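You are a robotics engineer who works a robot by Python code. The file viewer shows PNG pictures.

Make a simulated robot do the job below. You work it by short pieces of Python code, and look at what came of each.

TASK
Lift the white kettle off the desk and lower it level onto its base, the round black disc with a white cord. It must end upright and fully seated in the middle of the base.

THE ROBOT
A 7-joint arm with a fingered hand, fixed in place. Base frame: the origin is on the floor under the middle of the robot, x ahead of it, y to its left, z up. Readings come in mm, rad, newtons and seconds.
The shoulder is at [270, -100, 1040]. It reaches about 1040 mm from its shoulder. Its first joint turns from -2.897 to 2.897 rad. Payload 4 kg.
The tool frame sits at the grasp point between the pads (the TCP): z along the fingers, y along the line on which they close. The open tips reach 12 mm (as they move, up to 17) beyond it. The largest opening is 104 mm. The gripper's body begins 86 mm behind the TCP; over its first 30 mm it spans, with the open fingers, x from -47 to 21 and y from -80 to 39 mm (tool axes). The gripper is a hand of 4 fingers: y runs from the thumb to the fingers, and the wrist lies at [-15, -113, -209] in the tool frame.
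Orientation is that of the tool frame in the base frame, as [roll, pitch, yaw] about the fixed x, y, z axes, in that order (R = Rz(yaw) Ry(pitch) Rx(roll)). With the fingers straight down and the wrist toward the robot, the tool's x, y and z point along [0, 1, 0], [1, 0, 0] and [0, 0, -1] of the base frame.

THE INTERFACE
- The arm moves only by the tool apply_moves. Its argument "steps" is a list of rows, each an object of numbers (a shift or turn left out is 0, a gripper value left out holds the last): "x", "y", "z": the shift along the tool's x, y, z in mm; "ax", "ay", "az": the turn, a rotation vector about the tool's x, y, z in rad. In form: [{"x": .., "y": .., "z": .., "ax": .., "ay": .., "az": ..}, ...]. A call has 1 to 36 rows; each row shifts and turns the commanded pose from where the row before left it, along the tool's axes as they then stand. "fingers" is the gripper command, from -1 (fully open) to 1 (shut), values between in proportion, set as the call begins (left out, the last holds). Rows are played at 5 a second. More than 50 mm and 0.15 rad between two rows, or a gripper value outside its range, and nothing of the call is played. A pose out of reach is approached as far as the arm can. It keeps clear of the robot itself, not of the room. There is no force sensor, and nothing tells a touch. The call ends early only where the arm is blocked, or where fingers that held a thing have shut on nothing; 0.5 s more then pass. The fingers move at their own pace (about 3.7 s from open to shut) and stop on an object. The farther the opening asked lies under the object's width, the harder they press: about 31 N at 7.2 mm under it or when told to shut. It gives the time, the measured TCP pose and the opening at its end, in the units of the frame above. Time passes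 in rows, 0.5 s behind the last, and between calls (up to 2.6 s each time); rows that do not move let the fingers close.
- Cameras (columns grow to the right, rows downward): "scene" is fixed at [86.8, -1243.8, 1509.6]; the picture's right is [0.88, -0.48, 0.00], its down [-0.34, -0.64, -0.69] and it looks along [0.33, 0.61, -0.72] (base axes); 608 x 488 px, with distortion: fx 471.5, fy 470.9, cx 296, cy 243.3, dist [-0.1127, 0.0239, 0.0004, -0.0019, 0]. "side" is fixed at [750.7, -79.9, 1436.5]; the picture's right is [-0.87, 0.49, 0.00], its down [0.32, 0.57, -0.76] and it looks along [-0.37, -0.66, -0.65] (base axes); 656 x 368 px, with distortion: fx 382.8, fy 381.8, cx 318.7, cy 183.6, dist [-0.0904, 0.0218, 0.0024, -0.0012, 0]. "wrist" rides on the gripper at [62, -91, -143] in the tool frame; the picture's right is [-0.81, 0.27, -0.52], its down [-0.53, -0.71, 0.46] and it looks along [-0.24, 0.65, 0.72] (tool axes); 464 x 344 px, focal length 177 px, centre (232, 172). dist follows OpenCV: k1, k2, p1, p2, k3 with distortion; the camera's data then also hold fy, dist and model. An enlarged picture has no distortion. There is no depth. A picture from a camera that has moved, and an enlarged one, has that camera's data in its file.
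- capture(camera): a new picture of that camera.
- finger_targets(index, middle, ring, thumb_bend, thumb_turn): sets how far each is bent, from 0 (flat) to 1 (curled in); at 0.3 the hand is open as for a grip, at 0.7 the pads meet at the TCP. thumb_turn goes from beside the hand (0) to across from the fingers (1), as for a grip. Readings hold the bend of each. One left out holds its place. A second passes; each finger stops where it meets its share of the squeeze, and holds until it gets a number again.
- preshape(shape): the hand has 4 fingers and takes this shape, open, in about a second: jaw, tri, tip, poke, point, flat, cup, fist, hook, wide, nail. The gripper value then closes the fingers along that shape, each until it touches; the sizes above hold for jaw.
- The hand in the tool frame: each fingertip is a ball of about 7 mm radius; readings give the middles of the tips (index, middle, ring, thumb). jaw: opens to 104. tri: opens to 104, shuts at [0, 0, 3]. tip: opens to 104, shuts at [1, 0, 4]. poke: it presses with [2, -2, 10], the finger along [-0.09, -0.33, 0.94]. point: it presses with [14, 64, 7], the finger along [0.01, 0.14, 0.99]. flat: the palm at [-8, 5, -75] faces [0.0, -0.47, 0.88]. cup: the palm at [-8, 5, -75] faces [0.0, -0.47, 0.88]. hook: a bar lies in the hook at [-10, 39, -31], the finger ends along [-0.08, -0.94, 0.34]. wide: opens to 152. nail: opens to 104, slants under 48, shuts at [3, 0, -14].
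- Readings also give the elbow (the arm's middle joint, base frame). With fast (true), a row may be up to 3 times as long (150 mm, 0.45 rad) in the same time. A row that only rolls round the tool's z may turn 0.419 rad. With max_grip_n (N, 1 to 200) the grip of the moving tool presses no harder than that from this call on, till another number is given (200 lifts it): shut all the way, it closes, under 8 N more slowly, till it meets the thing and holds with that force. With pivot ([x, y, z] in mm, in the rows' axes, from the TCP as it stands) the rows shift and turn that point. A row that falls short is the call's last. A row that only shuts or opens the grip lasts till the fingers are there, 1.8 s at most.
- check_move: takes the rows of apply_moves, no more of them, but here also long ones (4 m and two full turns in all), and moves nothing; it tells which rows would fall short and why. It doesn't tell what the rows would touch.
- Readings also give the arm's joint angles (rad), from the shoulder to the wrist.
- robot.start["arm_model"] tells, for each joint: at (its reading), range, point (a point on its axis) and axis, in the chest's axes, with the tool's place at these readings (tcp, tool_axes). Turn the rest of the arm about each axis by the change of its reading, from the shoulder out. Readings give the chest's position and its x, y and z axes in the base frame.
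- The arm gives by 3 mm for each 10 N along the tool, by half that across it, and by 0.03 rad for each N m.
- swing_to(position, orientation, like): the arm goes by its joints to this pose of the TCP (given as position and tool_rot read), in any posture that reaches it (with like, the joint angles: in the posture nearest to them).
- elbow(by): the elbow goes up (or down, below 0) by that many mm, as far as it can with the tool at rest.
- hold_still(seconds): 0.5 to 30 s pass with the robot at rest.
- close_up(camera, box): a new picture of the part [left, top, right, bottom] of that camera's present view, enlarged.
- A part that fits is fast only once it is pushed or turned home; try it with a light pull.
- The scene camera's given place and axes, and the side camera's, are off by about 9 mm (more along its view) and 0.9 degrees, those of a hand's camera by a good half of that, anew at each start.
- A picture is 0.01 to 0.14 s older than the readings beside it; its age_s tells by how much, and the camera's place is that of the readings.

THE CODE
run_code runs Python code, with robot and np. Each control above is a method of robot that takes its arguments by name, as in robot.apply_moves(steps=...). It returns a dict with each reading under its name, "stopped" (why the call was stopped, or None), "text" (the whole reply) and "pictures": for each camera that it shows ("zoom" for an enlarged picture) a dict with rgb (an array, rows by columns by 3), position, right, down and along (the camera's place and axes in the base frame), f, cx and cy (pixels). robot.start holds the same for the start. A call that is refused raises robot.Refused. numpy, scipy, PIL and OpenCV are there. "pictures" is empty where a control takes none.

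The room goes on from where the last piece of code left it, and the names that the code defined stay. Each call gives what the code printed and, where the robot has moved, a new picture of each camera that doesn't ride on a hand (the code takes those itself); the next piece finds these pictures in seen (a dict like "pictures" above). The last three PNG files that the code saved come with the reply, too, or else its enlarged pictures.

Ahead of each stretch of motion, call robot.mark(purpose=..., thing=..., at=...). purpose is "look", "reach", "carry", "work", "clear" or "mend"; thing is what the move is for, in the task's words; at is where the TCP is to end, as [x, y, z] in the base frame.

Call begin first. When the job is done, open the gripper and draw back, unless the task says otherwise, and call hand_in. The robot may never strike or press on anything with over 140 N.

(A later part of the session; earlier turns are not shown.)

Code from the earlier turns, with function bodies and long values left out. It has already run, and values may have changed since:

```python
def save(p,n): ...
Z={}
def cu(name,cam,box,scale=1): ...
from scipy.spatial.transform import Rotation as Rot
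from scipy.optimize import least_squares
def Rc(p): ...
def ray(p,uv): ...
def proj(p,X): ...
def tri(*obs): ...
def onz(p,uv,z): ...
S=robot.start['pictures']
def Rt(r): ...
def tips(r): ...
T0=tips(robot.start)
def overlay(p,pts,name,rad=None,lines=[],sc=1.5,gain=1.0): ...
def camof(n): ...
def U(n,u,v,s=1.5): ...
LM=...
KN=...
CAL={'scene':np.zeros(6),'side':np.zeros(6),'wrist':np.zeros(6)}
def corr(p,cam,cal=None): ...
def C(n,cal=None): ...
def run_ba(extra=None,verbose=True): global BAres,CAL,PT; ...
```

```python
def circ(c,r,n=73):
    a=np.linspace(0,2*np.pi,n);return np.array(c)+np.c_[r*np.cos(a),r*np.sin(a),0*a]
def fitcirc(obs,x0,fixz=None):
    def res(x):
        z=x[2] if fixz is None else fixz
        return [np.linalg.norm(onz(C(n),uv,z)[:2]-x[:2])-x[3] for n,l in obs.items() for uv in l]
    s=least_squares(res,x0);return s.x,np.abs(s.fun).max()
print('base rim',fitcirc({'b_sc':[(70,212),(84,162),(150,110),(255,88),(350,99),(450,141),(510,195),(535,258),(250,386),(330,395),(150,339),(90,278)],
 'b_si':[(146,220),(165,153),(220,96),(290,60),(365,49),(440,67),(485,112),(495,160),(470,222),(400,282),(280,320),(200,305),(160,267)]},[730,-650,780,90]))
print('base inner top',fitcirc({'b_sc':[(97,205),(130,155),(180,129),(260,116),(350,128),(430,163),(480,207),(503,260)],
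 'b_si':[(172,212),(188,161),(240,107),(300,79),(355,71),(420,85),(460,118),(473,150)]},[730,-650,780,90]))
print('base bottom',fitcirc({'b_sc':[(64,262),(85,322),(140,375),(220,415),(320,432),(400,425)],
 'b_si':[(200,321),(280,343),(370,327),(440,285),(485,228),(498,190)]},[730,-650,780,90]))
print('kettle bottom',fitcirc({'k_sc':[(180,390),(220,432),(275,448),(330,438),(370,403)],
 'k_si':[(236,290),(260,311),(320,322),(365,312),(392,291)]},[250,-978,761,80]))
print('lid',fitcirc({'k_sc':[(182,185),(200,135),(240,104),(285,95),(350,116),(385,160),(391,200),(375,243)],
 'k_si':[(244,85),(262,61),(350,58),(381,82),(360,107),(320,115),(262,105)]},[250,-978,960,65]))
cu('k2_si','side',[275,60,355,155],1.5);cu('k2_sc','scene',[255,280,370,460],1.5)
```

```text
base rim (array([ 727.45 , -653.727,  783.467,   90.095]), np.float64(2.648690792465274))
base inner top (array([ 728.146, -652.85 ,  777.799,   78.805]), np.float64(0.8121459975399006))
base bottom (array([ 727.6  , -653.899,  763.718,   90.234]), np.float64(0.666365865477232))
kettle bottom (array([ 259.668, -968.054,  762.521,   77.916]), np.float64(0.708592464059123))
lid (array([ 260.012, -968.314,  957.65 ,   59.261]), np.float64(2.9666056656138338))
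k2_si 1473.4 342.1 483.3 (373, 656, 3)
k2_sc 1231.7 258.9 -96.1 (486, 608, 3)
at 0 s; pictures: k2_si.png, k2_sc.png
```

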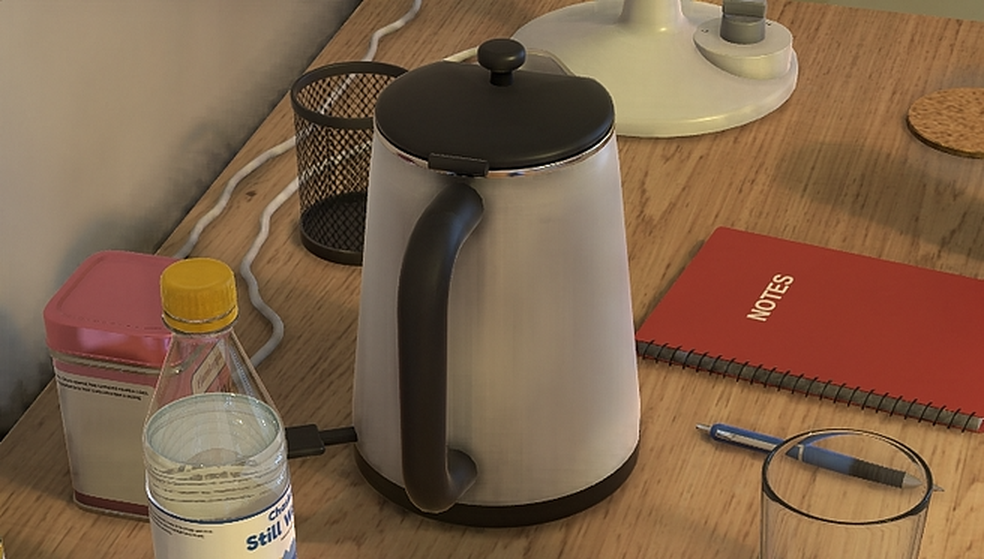

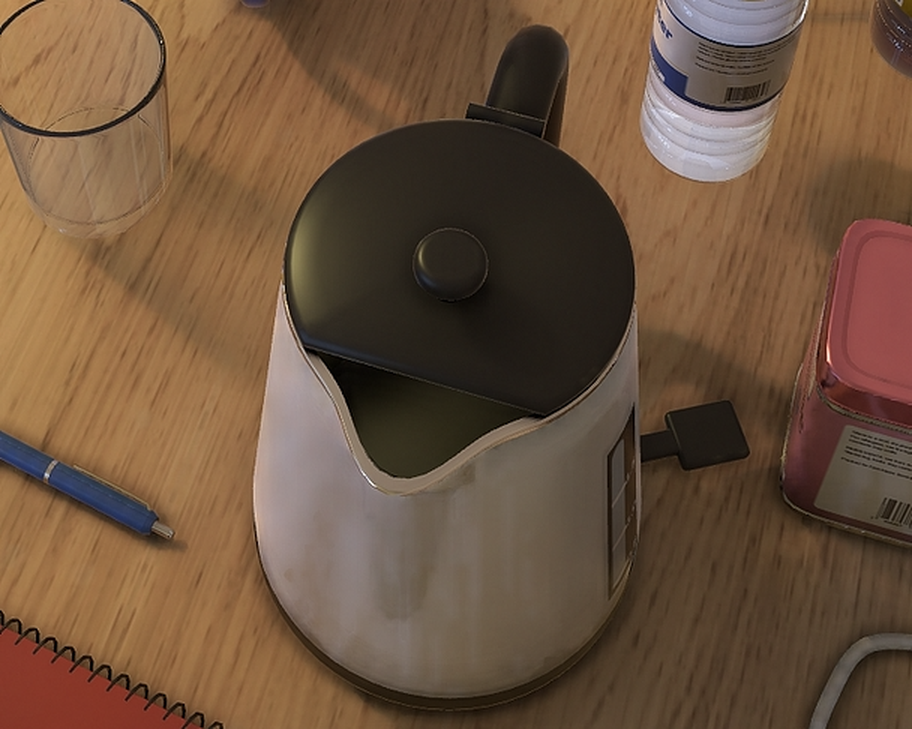

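```python
K0=np.array([259.8,-968.2,761.5]);ang=np.radians(44.8);hr=np.array([np.cos(ang),np.sin(ang),0]);ht=np.array([-np.sin(ang),np.cos(ang),0]);ez=np.array([0,0,1.])
def onplane(p,uv,P0,n):
    o,d=ray(p,uv);return o+d*np.dot(P0-o,n)/np.dot(d,n)
for uv in [(462,205),(447,222),(432,250),(424,285),(422,330),(423,400),(426,460),(430,490),(445,482),(458,470)]:
    X=onplane(C('k2_si'),U('k2_si',*uv)[1],K0,ht);print(uv,round(np.dot(X-K0,hr),1),round(X[2],1))
for uv in [(515,108),(525,70),(535,40),(540,27),(556,100),(549,135)]:
    X=onplane(C('k2_sc'),U('k2_sc',*uv)[1],K0,ht);print('sc',uv,round(np.dot(X-K0,hr),1),round(X[2],1))
o,d=ray(C('k2_sc'),U('k2_sc',538,26)[1])
for z in (900,920,940,950):
    X=o+d*(z-o[2])/d[2];print(z,np.dot(X-K0,hr),np.dot(X-K0,ht))
p=C('k2_si');print('width',50/1.5/p['f']*np.dot(K0+hr*115+ez*120-p['position'],p['along']))
cu('h2_si','side',[285,85,330,152]);overlay(C('h2_si'),[],'h2_si.png',sc=2,gain=1.8)
cu('h2_sc','scene',[305,280,355,325]);overlay(C('h2_sc'),[],'h2_sc.png',sc=1.5,gain=1.8)
cu('h2_w','wrist',[300,220,350,270]);overlay(C('h2_w'),[],'h2_w.png',sc=1.5,gain=1.8)
```

```text
(462, 205) 58.8 937.2
(447, 222) 83.0 940.6
(432, 250) 106.7 938.5
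(424, 285) 120.0 927.4
(422, 330) 125.0 906.5
(423, 400) 126.8 869.5
(426, 460) 125.1 834.3
(430, 490) 120.4 813.4
(445, 482) 96.0 802.1
(458, 470) 73.7 794.8
sc (515, 108) 76.9 945.7
sc (525, 70) 90.3 951.6
sc (535, 40) 105.6 950.6
sc (540, 27) 113.9 948.4
sc (556, 100) 176.4 818.0
sc (549, 135) 167.2 803.2
900 151.5653950000812 7.225749142322786
920 136.0971133379716 4.585109190979962
940 120.62883167586205 1.9444692396372742
950 112.89469084480724 0.6241492639658619
width 23.805177174100464
h2_si 2101.0 389.6 547.2 (373, 656, 3)
h2_sc 5039.2 -61.9 -392.9 (486, 608, 3)
h2_w 1217.9 -407.8 -330.2 (344, 464, 3)
at 0 s; pictures: h2_si.png, h2_sc.png, h2_w.png
```

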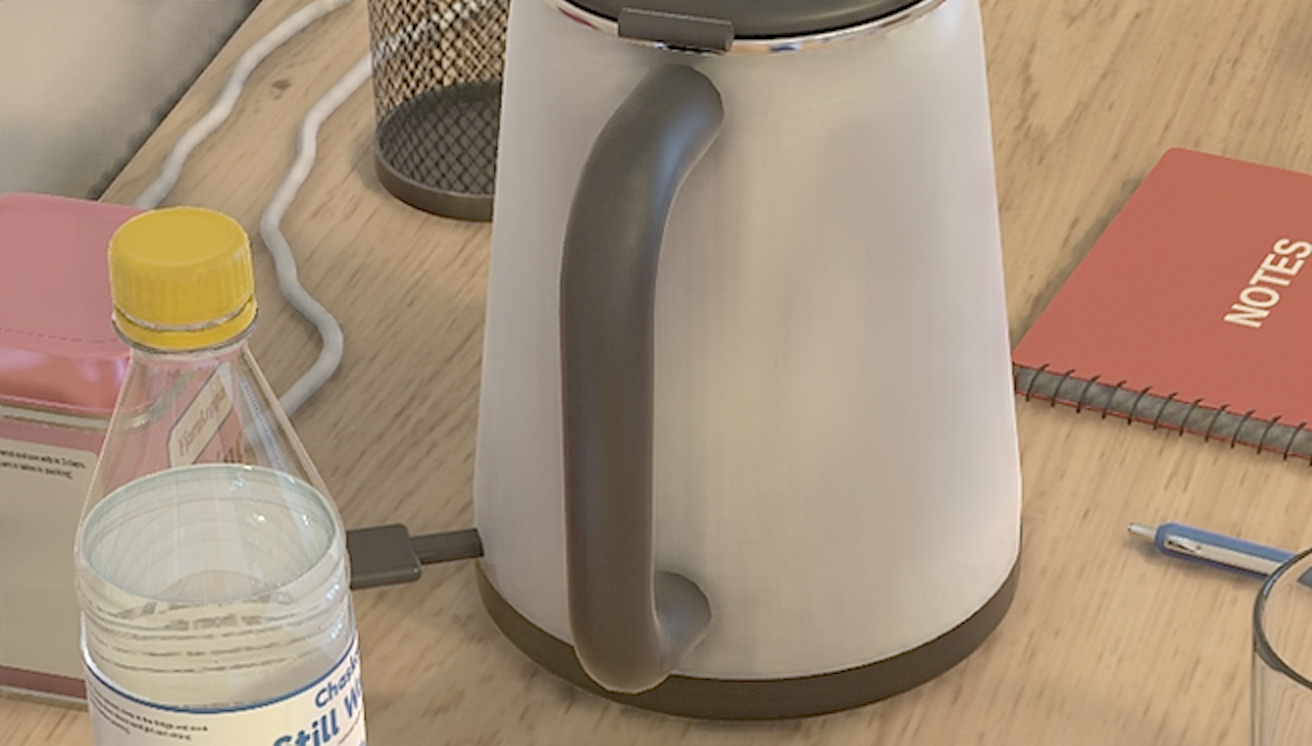

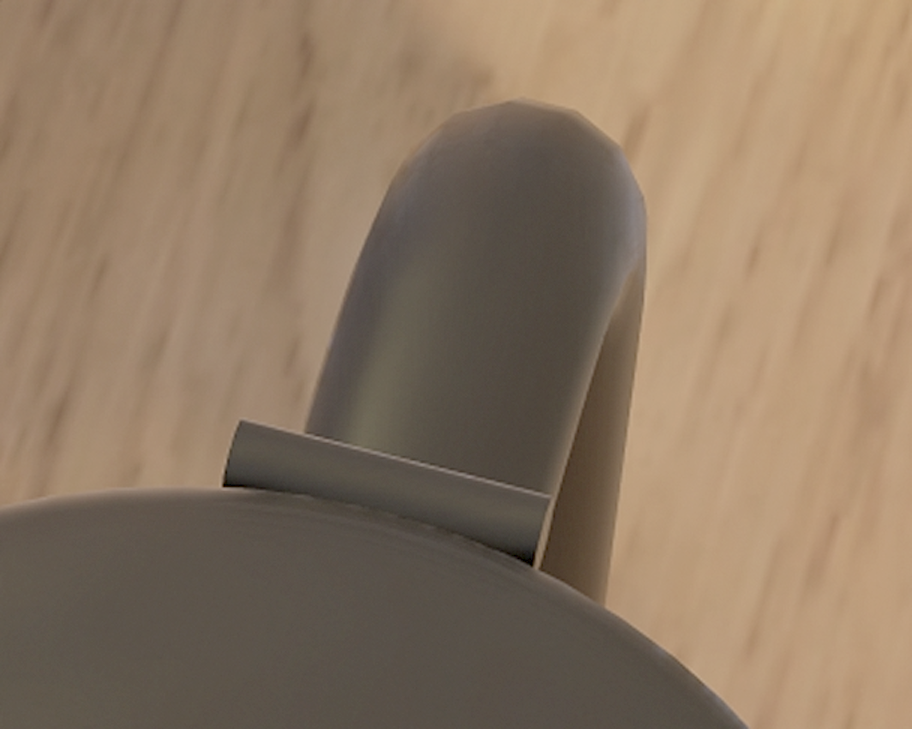

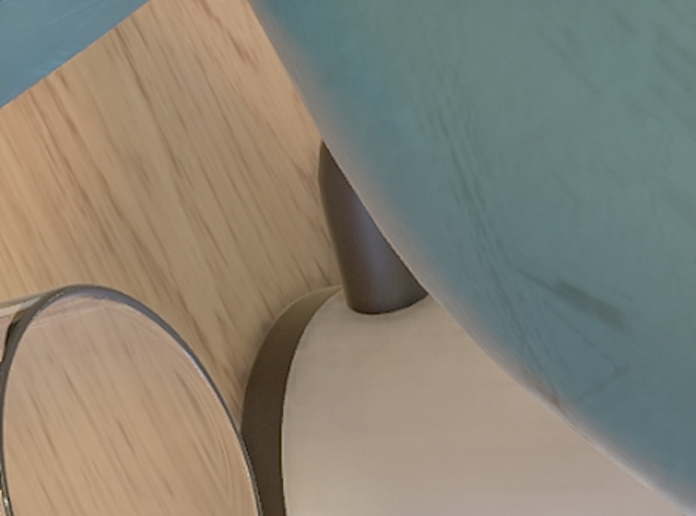

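```python
R0=Rt(robot.start);P0=np.array(robot.start['position'])
def tool(X,r=robot.start): return (X-np.array(r['position']))@Rt(r)
def T(*o):
    X,e=tri(*[(C(n),uv) for n,uv in o]);return X,e
for nm,o in {'iPIP':[U('f_si',473,352),U('a_w',661,421,2)],'iDIP':[U('f_si',417,437),U('a_w',598,470,2)],
 'thMCP':[U('f_sc',212,362),U('f_si',685,203)],'thIP':[U('f_sc',210,492),U('f_si',670,292)],'rMCP':[U('f_sc',518,252),U('f_si',420,92)],
 'rPIP':[U('f_sc',658,355),U('f_si',310,255)],'rDIP':[U('f_sc',703,438),U('f_si',275,350)]}.items():
    X,e=T(*o);print(nm,tool(X),e)
for nm,o,x in [('iMCP',U('f_si',546,186),13),('mMCP',U('f_si',467,143),-11),('mPIP',U('f_si',364,322),-3),('mDIP',U('f_si',329,415),-4),('rPIP',U('f_sc',668,369),-41),('rDIP',U('f_sc',712,452),-37),('thIP',U('f_sc',221,507),-9),('thbase',U('f_sc',218,270),0),
  ('palm1',U('f_sc',450,303),-42),('palm2',U('f_sc',300,266),-42),('palm3',U('f_sc',170,281),-42),('palm4',U('f_sc',50,235),-42)]:
    print(nm,tool(onplane(C(o[0]),o[1],P0+R0[:,0]*x,R0[:,0])))
cu('arm_si','side',[430,0,640,160],1.5);cu('arm_sc','scene',[0,0,200,170],1.5)
```

```text
iPIP [ 16.1    43.78  -36.949] [0.0, 0.0]
iDIP [ 14.08   52.815 -13.205] [0.1, 0.1]
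thMCP [  4.87  -41.702 -49.412] [0.9, 0.9]
thIP [  2.589 -52.584 -17.583] [0.6, 0.6]
rMCP [-33.263  27.336 -81.169] [0.8, 0.8]
rPIP [-31.031  53.756 -43.411] [0.6, 0.6]
rDIP [-29.623  59.573 -17.003] [0.5, 0.5]
iMCP [ 13.     31.248 -78.855]
mMCP [-11.     32.677 -79.367]
mPIP [ -3.     63.142 -41.295]
mDIP [ -4.     65.218 -13.308]
rPIP [-41.     53.215 -45.865]
rDIP [-37.     59.298 -17.798]
thIP [ -9.    -51.936 -20.807]
thbase [  0.    -34.212 -75.341]
palm1 [-42.      9.334 -77.502]
palm2 [-42.    -19.059 -95.286]
palm3 [-42.    -45.687 -99.282]
palm4 [ -42.     -65.123 -116.085]
arm_si 807.4 -124.9 423.5 (373, 656, 3)
arm_sc 1218.7 839.2 677.4 (486, 608, 3)
at 0 s; pictures: arm_si.png, arm_sc.png
```

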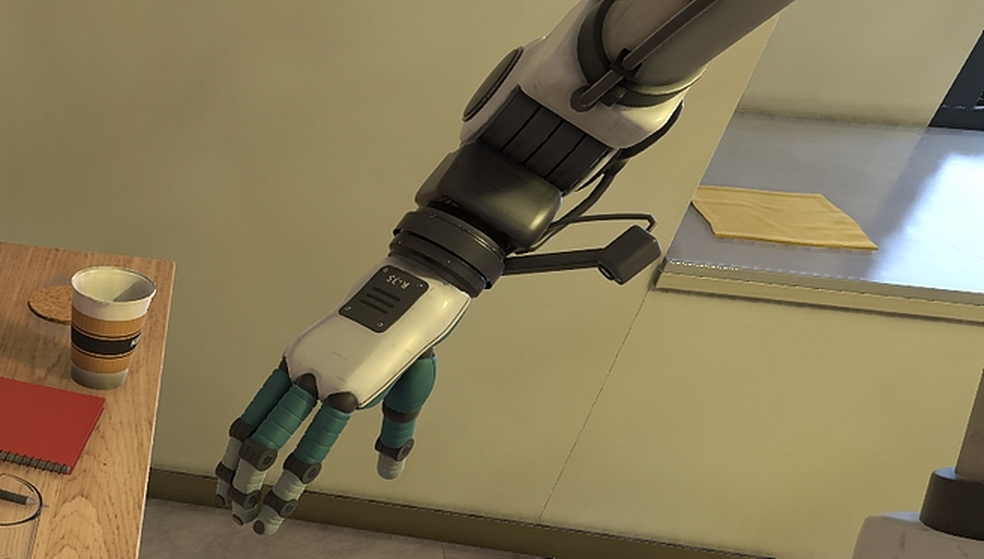

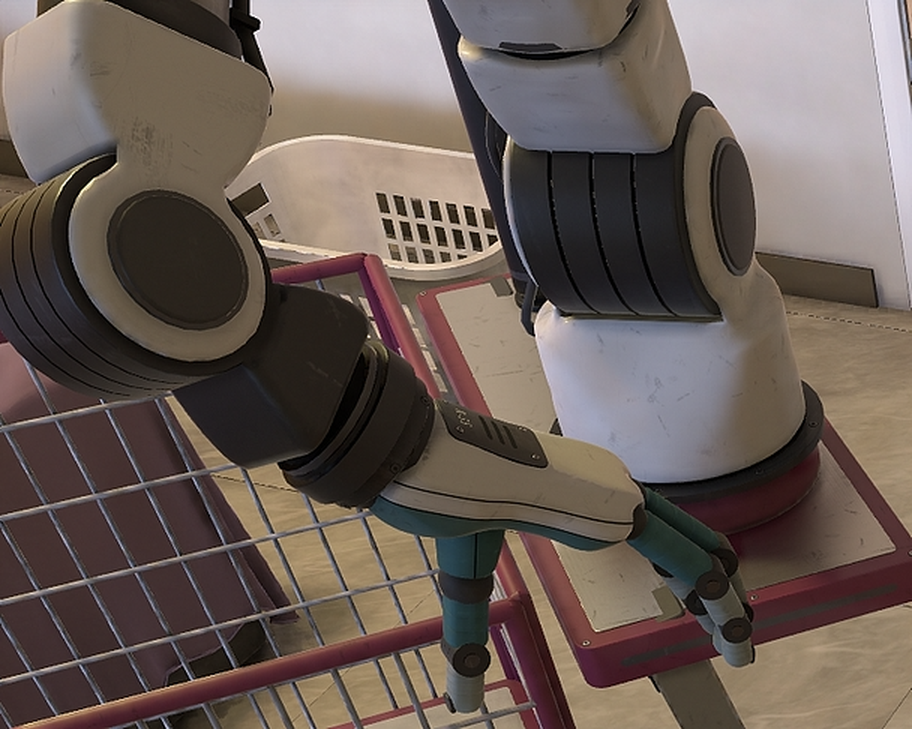

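```python
AM=robot.start['arm_model'];CH=np.array(robot.start['chest position']);CA=np.array(robot.start['chest axes']).T
q0=np.array(AM['at']);PTS=np.array(AM['point']);AX=np.array(AM['axis']);AX/=np.linalg.norm(AX,axis=1)[:,None];RNG=np.array(AM['range'])
def fk(q,full=False):
    R=np.eye(3);t=np.zeros(3);J=[];A=[]
    for i in range(7):
        J.append(CH+CA@(R@PTS[i]+t));A.append(CA@R@AX[i])
        Ri=Rot.from_rotvec(AX[i]*(q[i]-q0[i])).as_matrix()
        t=t+R@(PTS[i]-Ri@PTS[i]);R=R@Ri
    p=CH+CA@(R@np.array(AM['tcp'])+t);Rr=CA@R@np.array(AM['tool_axes']).T
    return (p,Rr,np.array(J),np.array(A)) if full else (p,Rr)
print(fk(q0))
def ik(p,R,qs,w=np.array([1,1,3,1,1,1,.3]),qref=None):
    qref=qs if qref is None else qref
    def res(q):
        a,B=fk(q);return np.r_[a-p,300*Rot.from_matrix(B@R.T).as_rotvec(),0.5*w*(q-qref)]
    s=least_squares(res,np.clip(qs,RNG[:,0]+.02,RNG[:,1]-.02),bounds=(RNG[:,0]+.01,RNG[:,1]-.01));return s.x,np.linalg.norm(s.fun[:6])
def Rg(phi,th):
    h=np.array([np.cos(phi),np.sin(phi),0]);t=np.cross(ez,h)
    y=-np.sin(th)*h+np.cos(th)*t;z=-np.cos(th)*h-np.sin(th)*t
    return np.array([ez,y,z]).T
def gpose(K,phi,th,H=(13,-58),zt=133.5,rad=122):
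    R=Rg(phi,th);h=np.array([np.cos(phi),np.sin(phi),0])
    return K+h*rad+ez*zt-R@np.array([0,H[0],H[1]]),R
TH=np.radians(53)
B0=np.array([727.7,-653.5,773])
rng=np.random.default_rng(0)
p,R=gpose(K0,ang,TH);print(p,R)
for s in [q0,np.array([1.3,-.2,0,1.7,-1,1,0]),np.array([1.3,-.2,0,1.7,1,-1,0]),np.array([1.3,-.2,0,1.7,-1,-1,-2]),np.array([1.3,-.2,0,1.7,2,1,-2]),np.array([1.3,-.2,0,1.7,2,1,2])]:
    q,e=ik(p,R,s);print(q,round(e,2),fk(q,True)[2][[3,5]].round(0).tolist())
# cabinet
for nm,o in {'cab top near-left':[(corr(S['scene'],'scene'),(355,24))]}.items():
    for z in (800,900,1000): print(z,onz(*o[0],z))
print(onz(C('s_sc'),U('s_sc',115,580)[1],0),onz(corr(S['wrist'],'wrist'),(149,130),0))
```

```text
(array([ 143.668, -479.112, 1001.916]), array([[ 0.   ,  1.   , -0.   ],
       [ 1.   , -0.   , -0.001],
       [-0.001, -0.   , -1.   ]]))
[ 367.119 -937.934  895.   ] [[ 0.    -0.991  0.136]
 [ 0.    -0.136 -0.991]
 [ 1.     0.    -0.   ]]
[ 1.964  1.841  1.488  1.398  2.852  1.542 -2.992] 12.74 [[151.0, -492.0, 924.0], [450.0, -716.0, 867.0]]
[ 1.281  1.156 -0.006  1.415  0.884 -1.18   1.143] 0.0 [[386.0, -488.0, 1175.0], [451.0, -715.0, 880.0]]
[ 1.279  1.156 -0.009  1.415  0.886 -1.178  1.145] 0.0 [[386.0, -487.0, 1175.0], [451.0, -715.0, 880.0]]
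[ 1.18   1.164 -0.167  1.415 -2.175  1.096 -1.929] 0.0 [[419.0, -477.0, 1172.0], [451.0, -715.0, 880.0]]
[ 1.964  1.841  1.488  1.398  2.852  1.542 -2.992] 12.74 [[151.0, -492.0, 924.0], [450.0, -716.0, 867.0]]
[ 1.182  1.164 -0.163  1.415  0.965 -1.098  1.211] 0.0 [[418.0, -477.0, 1172.0], [451.0, -715.0, 880.0]]
800 [1133.44   246.656  800.   ]
900 [984.643  34.979 900.   ]
1000 [ 835.847 -176.698 1000.   ]
[1659.868  -51.446    0.   ] [956.614 -70.016   0.   ]
at 0 s; pictures: none, as the robot has not moved
```

```python
qA=np.array([1.28,1.156,0,1.415,0.884-np.pi,1.18,1.143-np.pi]);qB=np.array([1.28,1.156,0,1.415,0.884,-1.18,1.143])
for phi in (45,60,70,80,90,105):
    p,R=gpose(B0,np.radians(phi),TH)
    for s in (qA,qB):
        q,e=ik(p,R,s+np.array([-.6,0,0,0,0,0,0]));print(phi,q,round(e,2),fk(q,True)[2][[3,5]].round(0).tolist())
for s in np.linspace(0,1,11):
    p,R,J,_=fk(q0+(qA-q0)*s,True);print(round(s,1),p.round(0),J[5].round(0),R[:,0].round(2),R[:,2].round(2))
```

```text
45 [ 0.457  1.274  0.048  1.073 -1.559  1.648 -2.364] 0.0 [[646.0, -283.0, 1126.0], [918.0, -400.0, 891.0]]
45 [ 0.457  1.274  0.048  1.073  1.582 -1.648  0.778] 0.0 [[646.0, -283.0, 1126.0], [918.0, -400.0, 892.0]]
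60 [ 0.443  1.118  0.031  1.468 -1.743  1.497 -2.122] 0.0 [[631.0, -270.0, 1190.0], [846.0, -359.0, 892.0]]
60 [ 0.443  1.118  0.031  1.468  1.398 -1.497  1.019] 0.0 [[631.0, -270.0, 1190.0], [846.0, -359.0, 892.0]]
70 [ 0.45   1.045  0.02   1.678 -1.917  1.438 -1.97 ] 0.0 [[619.0, -268.0, 1219.0], [793.0, -343.0, 892.0]]
70 [ 0.449  1.045  0.02   1.678  1.224 -1.438  1.172] 0.0 [[619.0, -267.0, 1219.0], [793.0, -343.0, 892.0]]
80 [ 0.474  0.99   0.008  1.857 -2.127  1.418 -1.824] 0.0 [[606.0, -272.0, 1240.0], [738.0, -337.0, 892.0]]
80 [ 0.474  0.99   0.008  1.857  1.015 -1.418  1.317] 0.0 [[606.0, -272.0, 1240.0], [738.0, -337.0, 892.0]]
90 [ 0.523  0.952 -0.003  2.005 -2.366  1.437 -1.698] 0.0 [[590.0, -284.0, 1254.0], [683.0, -340.0, 892.0]]
90 [ 0.523  0.952 -0.003  2.005  0.776 -1.437  1.444] 0.0 [[590.0, -284.0, 1254.0], [683.0, -339.0, 892.0]]
105 [ 0.648  0.922 -0.021  2.163 -2.772  1.512 -1.576] 0.0 [[559.0, -319.0, 1265.0], [603.0, -362.0, 892.0]]
105 [ 0.648  0.922 -0.021  2.163  0.37  -1.512  1.566] 0.0 [[559.0, -319.0, 1265.0], [603.0, -362.0, 892.0]]
0.0 [ 144. -479. 1002.] [  30. -494. 1211.] [ 0.  1. -0.] [-0. -0. -1.]
0.1 [ 117. -471.  969.] [  52. -538. 1188.] [-0.22  0.96  0.16] [-0.19  0.12 -0.97]
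0.2 [  82. -479.  946.] [  79. -579. 1163.] [-0.4   0.86  0.32] [-0.41  0.15 -0.9 ]
0.3 [  47. -508.  933.] [ 113. -617. 1134.] [-0.52  0.71  0.48] [-0.6   0.09 -0.79]
0.4 [  22. -556.  927.] [ 152. -650. 1104.] [-0.57  0.53  0.62] [-0.75 -0.05 -0.65]
0.5 [  14. -622.  927.] [ 196. -678. 1071.] [-0.56  0.36  0.74] [-0.83 -0.25 -0.5 ]
0.6 [  31. -699.  928.] [ 244. -699. 1036.] [-0.5   0.21  0.84] [-0.8  -0.48 -0.36]
0.7 [  76. -779.  928.] [ 295. -714.  999.] [-0.39  0.09  0.92] [-0.68 -0.7  -0.22]
0.8 [ 151. -852.  924.] [ 347. -722.  960.] [-0.26  0.01  0.97] [-0.46 -0.88 -0.11]
0.9 [ 251. -907.  914.] [ 401. -722.  921.] [-0.13 -0.02  0.99] [-0.18 -0.98 -0.04]
1.0 [ 371. -937.  894.] [ 454. -714.  880.] [-0. -0.  1.] [ 0.14 -0.99 -0.  ]
at 0 s; pictures: none, as the robot has not moved
```

```python
pG,RG=gpose(K0,ang,TH)
robot.mark(purpose='reach',thing='white kettle',at=[round(float(a)) for a in pG])
r=robot.preshape(shape='hook');print(r['text'])
rH=r
cu('g_sc','scene',[70,90,190,180],1.5);cu('g_si','side',[425,80,535,160],1.5);cu('g_w','wrist',[170,110,400,300],2)
```

```text
t: 1.6
position: [144.7, -480.4, 1000.0]
tool_rot: [-3.139, -0.002, 1.571]
opening: 40.0
shape: hook
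bend: [0.58, 0.51, 0.54, 0.76, 0.14]
fingertips: [[7.6, 34.6, -15.6], [-10.4, 37.5, -8.3], [-28.7, 33.9, -13.2], [49.6, 48.8, -42.4]]
joint angles: [2.117, 0.284, -0.002, 2.03, 0.571, 1.257, -2.419]
elbow: [190.2, -234.9, 1434.0]
chest position: [271.6, -1.7, 1039.5]
chest axes: [[1.0, 0.0, -0.001], [0.0, 1.0, 0.0017], [0.001, -0.0017, 1.0]]
g_sc 2250.0 1117.3 775.5 (486, 608, 3)
g_si 1692.0 -406.1 478.8 (373, 656, 3)
g_w 320.5 136.0 112.3 (344, 464, 3)
at 2 s; pictures: scene, side, g_sc.png, g_si.png, g_w.png
```

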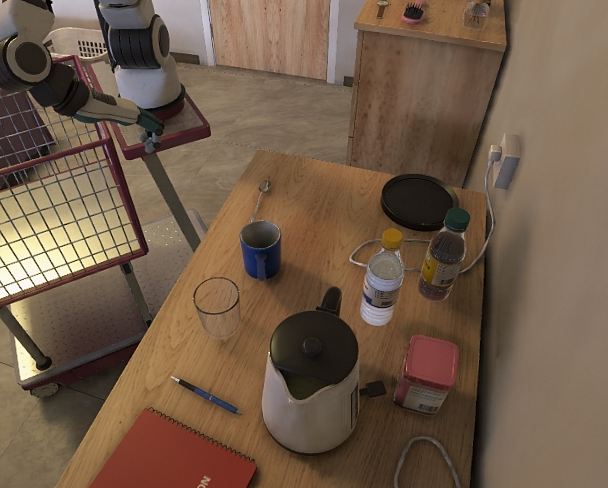

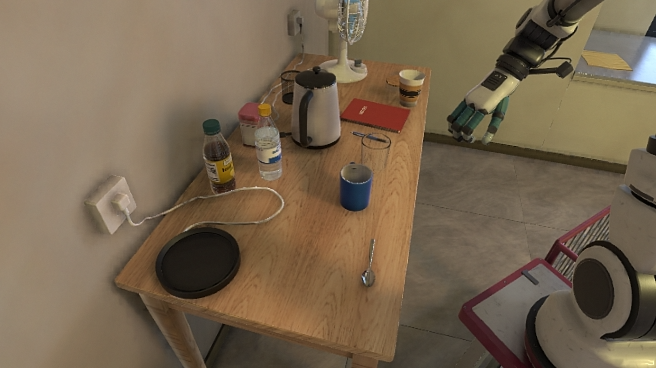

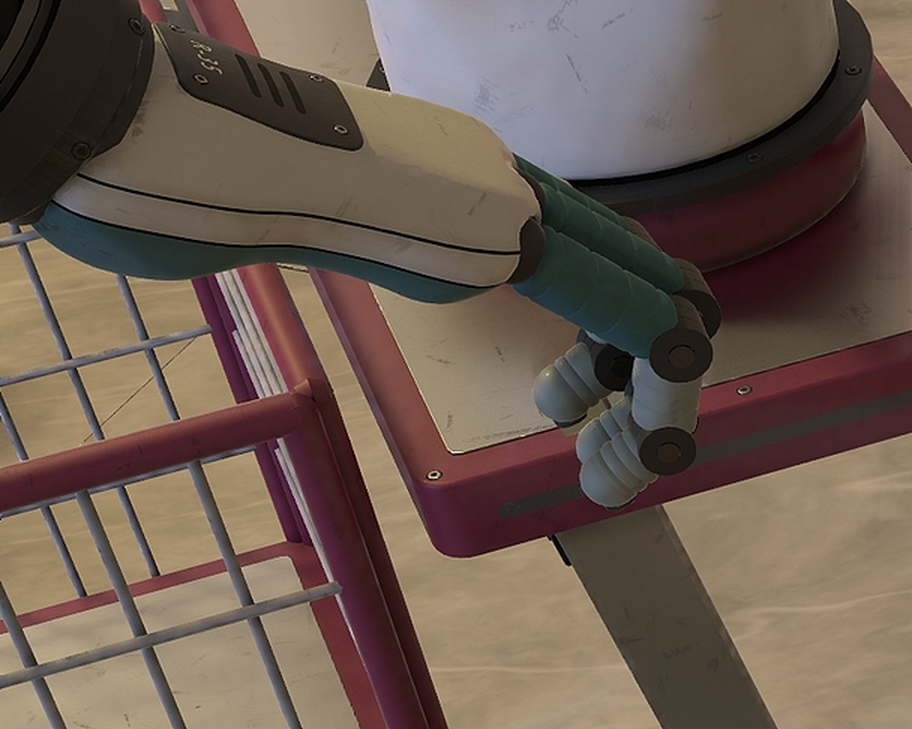

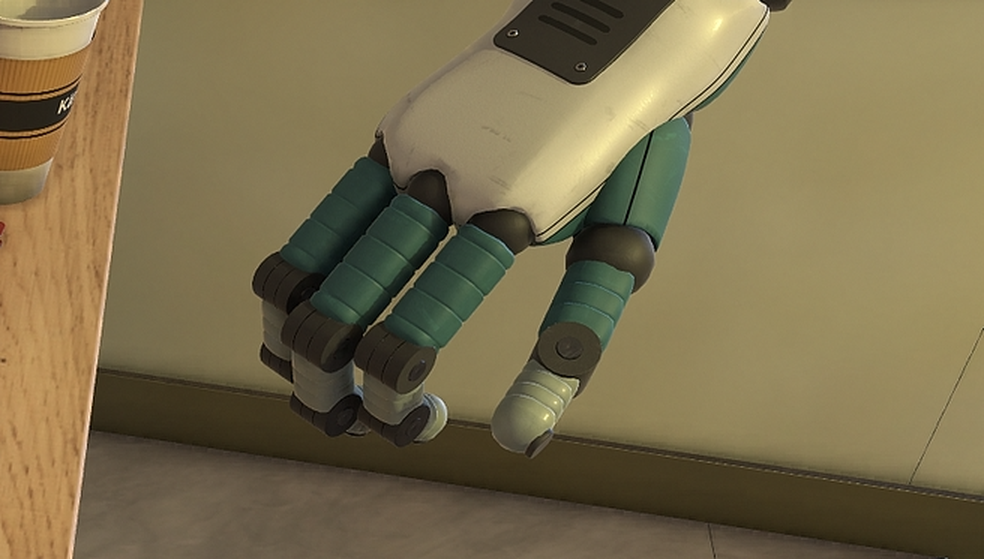

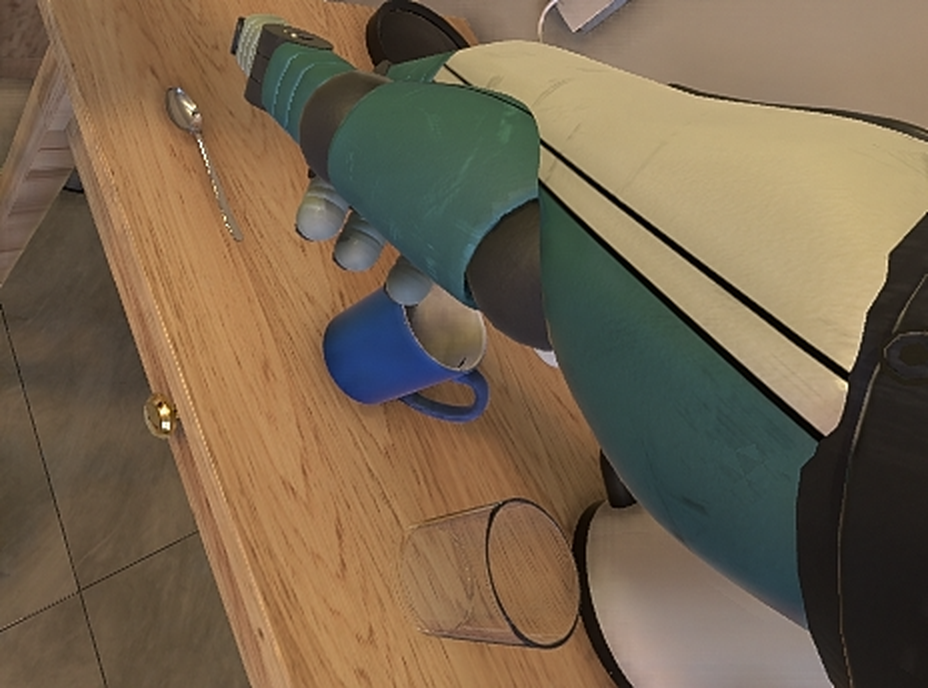

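```python
for nm,o in {'thMCP':[U('g_si',611,262),U('g_w',352,127,2)],'thtip':[U('g_si',522,421),U('g_sc',560,394)],
 'rPIP':[U('g_sc',672,342),U('g_si',288,283)],'rDIP':[U('g_sc',660,438),U('g_si',290,358)],'thIP':[U('g_si',568,358),U('g_w',285,68,2)],
 'thIPtop':[U('g_si',569,347),U('g_w',298,36,2)]}.items():
    X,e=T(*o);print(nm,tool(X,rH),e)
for nm,o,x in [('iPIP',U('g_si',417,371),19),('iDIP',U('g_si',412,426),16),('mPIP',U('g_si',345,348),-3),('mDIP',U('g_si',343,415),-4),('rPIP',U('g_sc',682,356),-40),('rDIP',U('g_sc',668,451),-37),('iMCP',U('g_si',502,232),12)]:
    print(nm,tool(onplane(C(o[0]),o[1],P0+R0[:,0]*x,R0[:,0]),rH))
p=C('g_si');d=np.dot(P0+ez*60+[0,35,0]-p['position'],p['along']);print('mm/px',d/p['f']/1.5)
cu('g2_si','side',[465,95,515,150],2);cu('g2_sc','scene',[125,100,175,150],1.5)
```

```text
thMCP [ 31.087   5.373 -71.396] [0.2, 0.2]
thtip [ 24.135  26.76  -15.03 ] [11.7, 11.7]
rPIP [-32.972  57.227 -47.008] [0.2, 0.2]
rDIP [-30.567  49.723 -20.215] [0.8, 0.8]
thIP [ 44.085  30.268 -54.903] [0.3, 0.3]
thIPtop [ 45.882  34.557 -60.882] [0.2, 0.2]
iPIP [ 18.7    58.551 -45.724]
iDIP [ 15.7    48.884 -22.076]
mPIP [ -3.3    63.022 -42.604]
mDIP [ -4.3    54.021 -15.933]
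rPIP [-40.3    57.403 -47.438]
rDIP [-37.3    49.161 -21.212]
iMCP [ 11.7    30.056 -78.491]
mm/px 0.2827366052124399
g2_si 2482.0 -810.9 595.9 (373, 656, 3)
g2_sc 4356.4 1677.2 1359.0 (486, 608, 3)
at 2 s; pictures: g2_si.png, g2_sc.png
```

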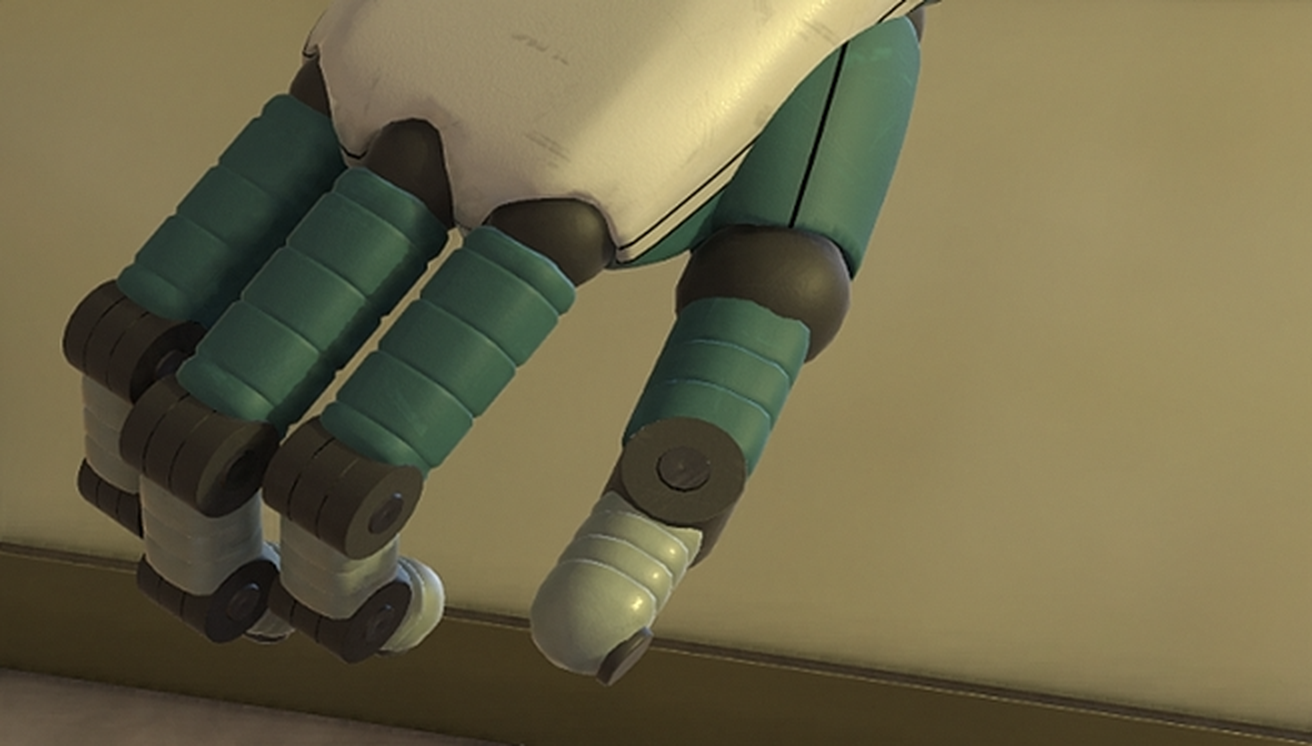

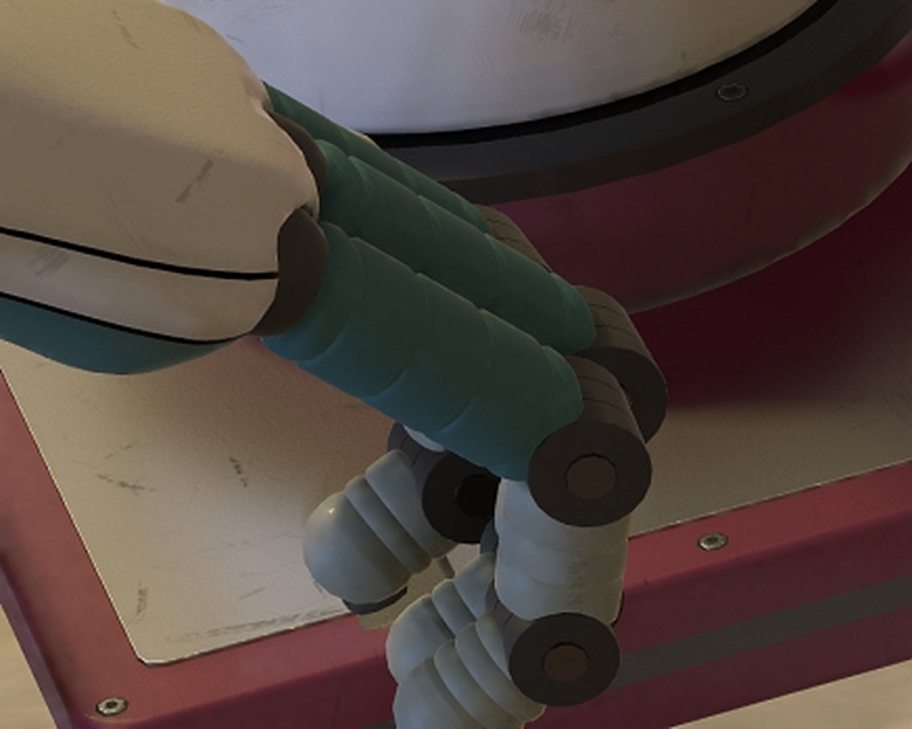

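```python
r=robot.finger_targets(index=.74,middle=.74,ring=.74,thumb_bend=.2,thumb_turn=1.0);print(r['text'])
rH=r
cu('g_sc','scene',[70,90,190,180],1.5);cu('g_si','side',[425,80,535,160],1.5);cu('g_w','wrist',[170,110,400,300],2)
```

```text
t: 3.6
position: [143.4, -480.2, 1001.2]
tool_rot: [-3.139, -0.002, 1.571]
opening: 54.5
shape: fingers
bend: [0.75, 0.74, 0.74, 0.2, 0.79]
fingertips: [[4.8, -4.8, -3.7], [-9.9, -1.6, -3.4], [-26.7, -0.9, -7.0], [30.6, -69.3, -5.3]]
joint angles: [2.117, 0.283, -0.003, 2.03, 0.569, 1.258, -2.419]
elbow: [190.5, -232.7, 1436.4]
chest position: [271.6, -1.7, 1039.5]
chest axes: [[1.0, 0.0, -0.001], [0.0, 1.0, 0.0017], [0.001, -0.0017, 1.0]]
g_sc 2250.0 1117.3 775.5 (486, 608, 3)
g_si 1692.0 -406.1 478.8 (373, 656, 3)
g_w 320.5 136.0 112.3 (344, 464, 3)
at 4 s; pictures: scene, side, g_sc.png, g_si.png, g_w.png
```

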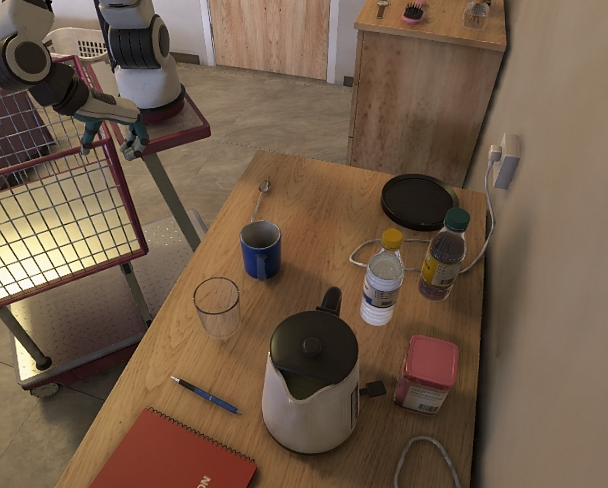

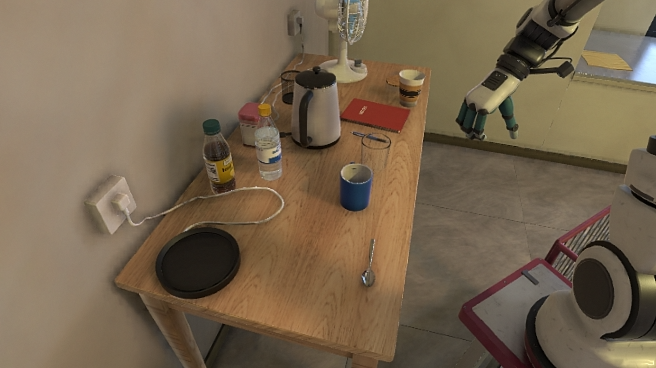

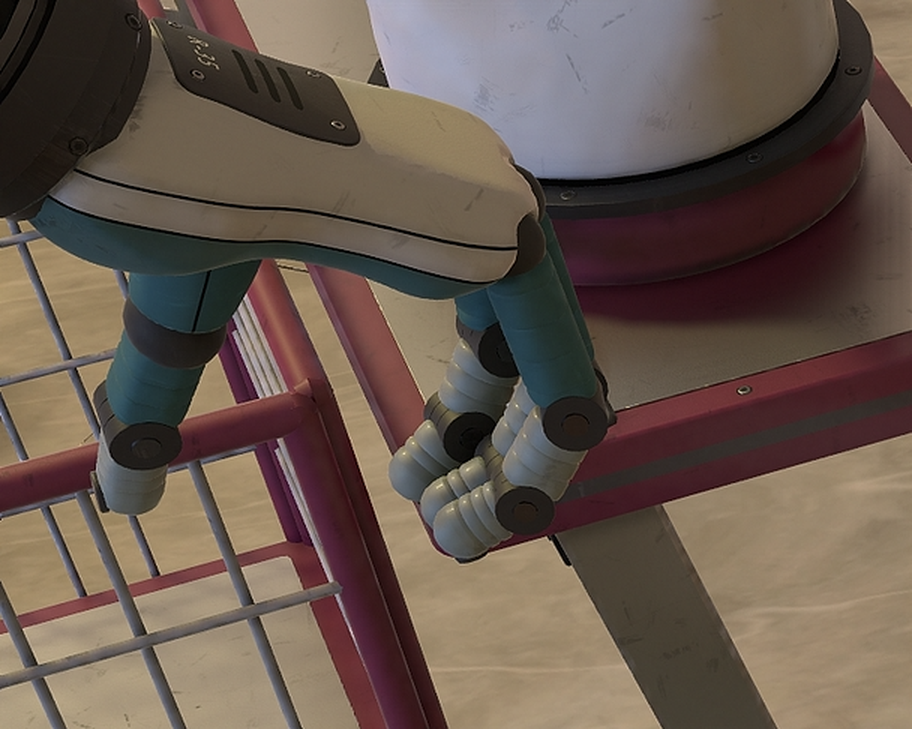

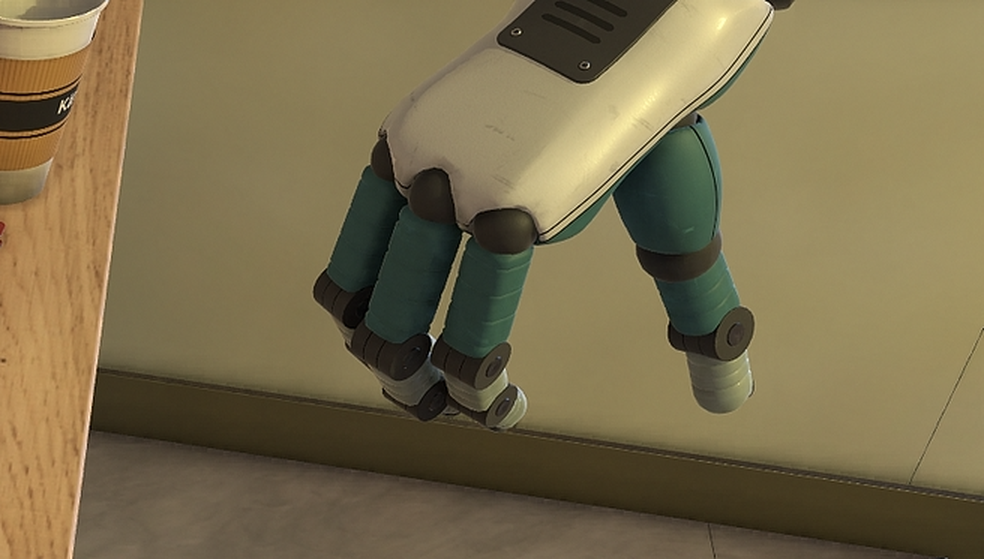

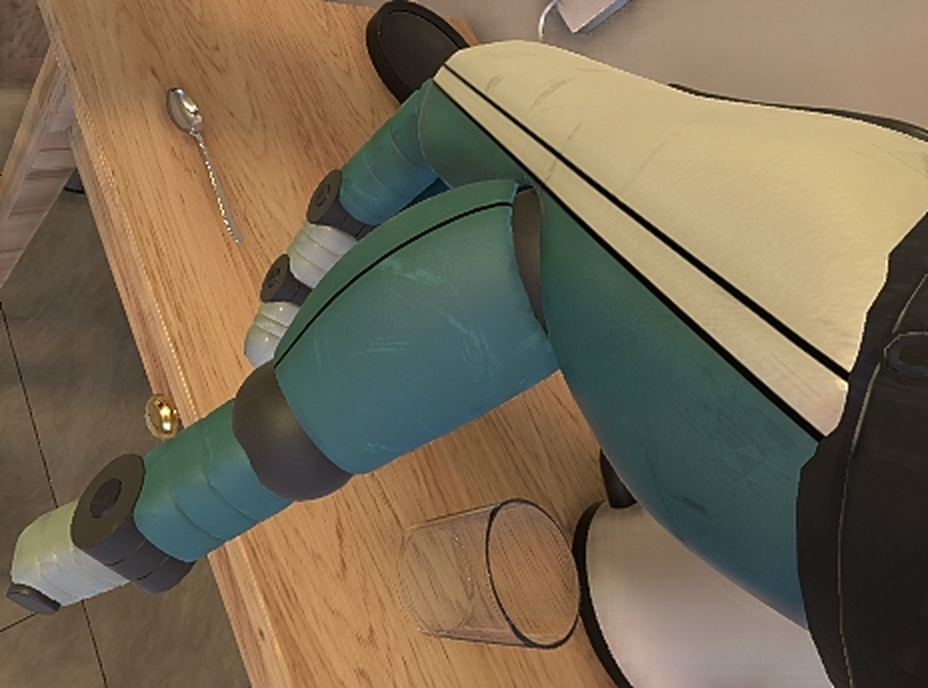

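```python
P1=np.array(rH['position']);R1=Rt(rH)
for nm,o in {'iPIP':[U('g_si',494,366),U('g_w',324,196,2)],'iDIP':[U('g_si',503,407),U('g_w',275,277,2)],
 'rPIP':[U('g_sc',570,410),U('g_si',346,297)],'thMCP':[U('g_si',680,252),U('g_sc',176,325),U('g_w',300,428,2)],'thIP':[U('g_si',712,334),U('g_sc',135,425),U('g_w',135,520,2)],
 'cam':[U('arm_si',630,255),U('arm_sc',250,215)]}.items():
    X,e=T(*o);print(nm,tool(X,rH),e)
for nm,o,x in [('mPIP',U('g_si',412,357),-2.5),('mDIP',U('g_si',432,403),-3),('rPIP',U('g_sc',575,424),-39.5),('rDIP',U('g_sc',525,510),-36),('iMCP',U('g_si',504,228),12),('mMCP',U('g_si',436,194),-11),('rMCP',U('g_sc',515,243),-33)]:
    print(nm,tool(onplane(C(o[0]),o[1],P1+R1[:,0]*x,R1[:,0]),rH))
cu('arm_si','side',[470,0,600,110],1.5);cu('arm_sc','scene',[0,10,150,140],1.5)
a7=np.array([0,.6027,.798]);b7=np.array([0,.798,-.6027]);W=np.array([-15,-113,-209.])
def ring(s,rad):
    a=np.linspace(0,2*np.pi,50);return P1+(W+a7*s+rad*(np.outer(np.cos(a),[1,0,0])+np.outer(np.sin(a),b7)))@R1.T
p_,R_,J_,A_=fk(np.array(rH['joint angles']),True)
def ring6(s,rad):
    a=np.linspace(0,2*np.pi,50);u=np.cross(A_[5],ez);u/=np.linalg.norm(u);v=np.cross(A_[5],u);return J_[5]+A_[5]*s+rad*(np.outer(np.cos(a),u)+np.outer(np.sin(a),v))
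L=[ring(100,33),ring(75,35),ring(40,42),ring6(45,45),ring6(-45,45)]
overlay(C('arm_si'),[P1+R1@np.array([62,-91,-143])],'o1.png',None,L);overlay(C('arm_sc'),[],'o2.png',None,L)
```

```text
iPIP [ 17.04   24.578 -34.848] [0.8, 0.8]
iDIP [ 14.426   9.979 -14.321] [0.9, 0.9]
rPIP [-31.881  31.827 -33.917] [0.7, 0.7]
thMCP [ 17.092 -44.77  -53.176] [1.7, 0.6, 1.9]
thIP [ 27.406 -61.197 -24.157] [0.5, 1.0, 1.2]
cam [  84.587  -66.2   -178.264] [5.4, 5.4]
mPIP [ -2.5    34.357 -29.385]
mDIP [-3.    17.535 -7.352]
rPIP [-39.5    30.618 -35.371]
rDIP [-36.     14.244 -13.788]
iMCP [ 12.     31.776 -78.929]
mMCP [-11.     33.761 -79.012]
rMCP [-33.     29.299 -81.049]
arm_si 1161.3 -364.6 601.7 (373, 656, 3)
arm_sc 1574.6 1080.2 837.3 (486, 608, 3)
at 4 s; pictures: arm_sc.png, o1.png, o2.png
```

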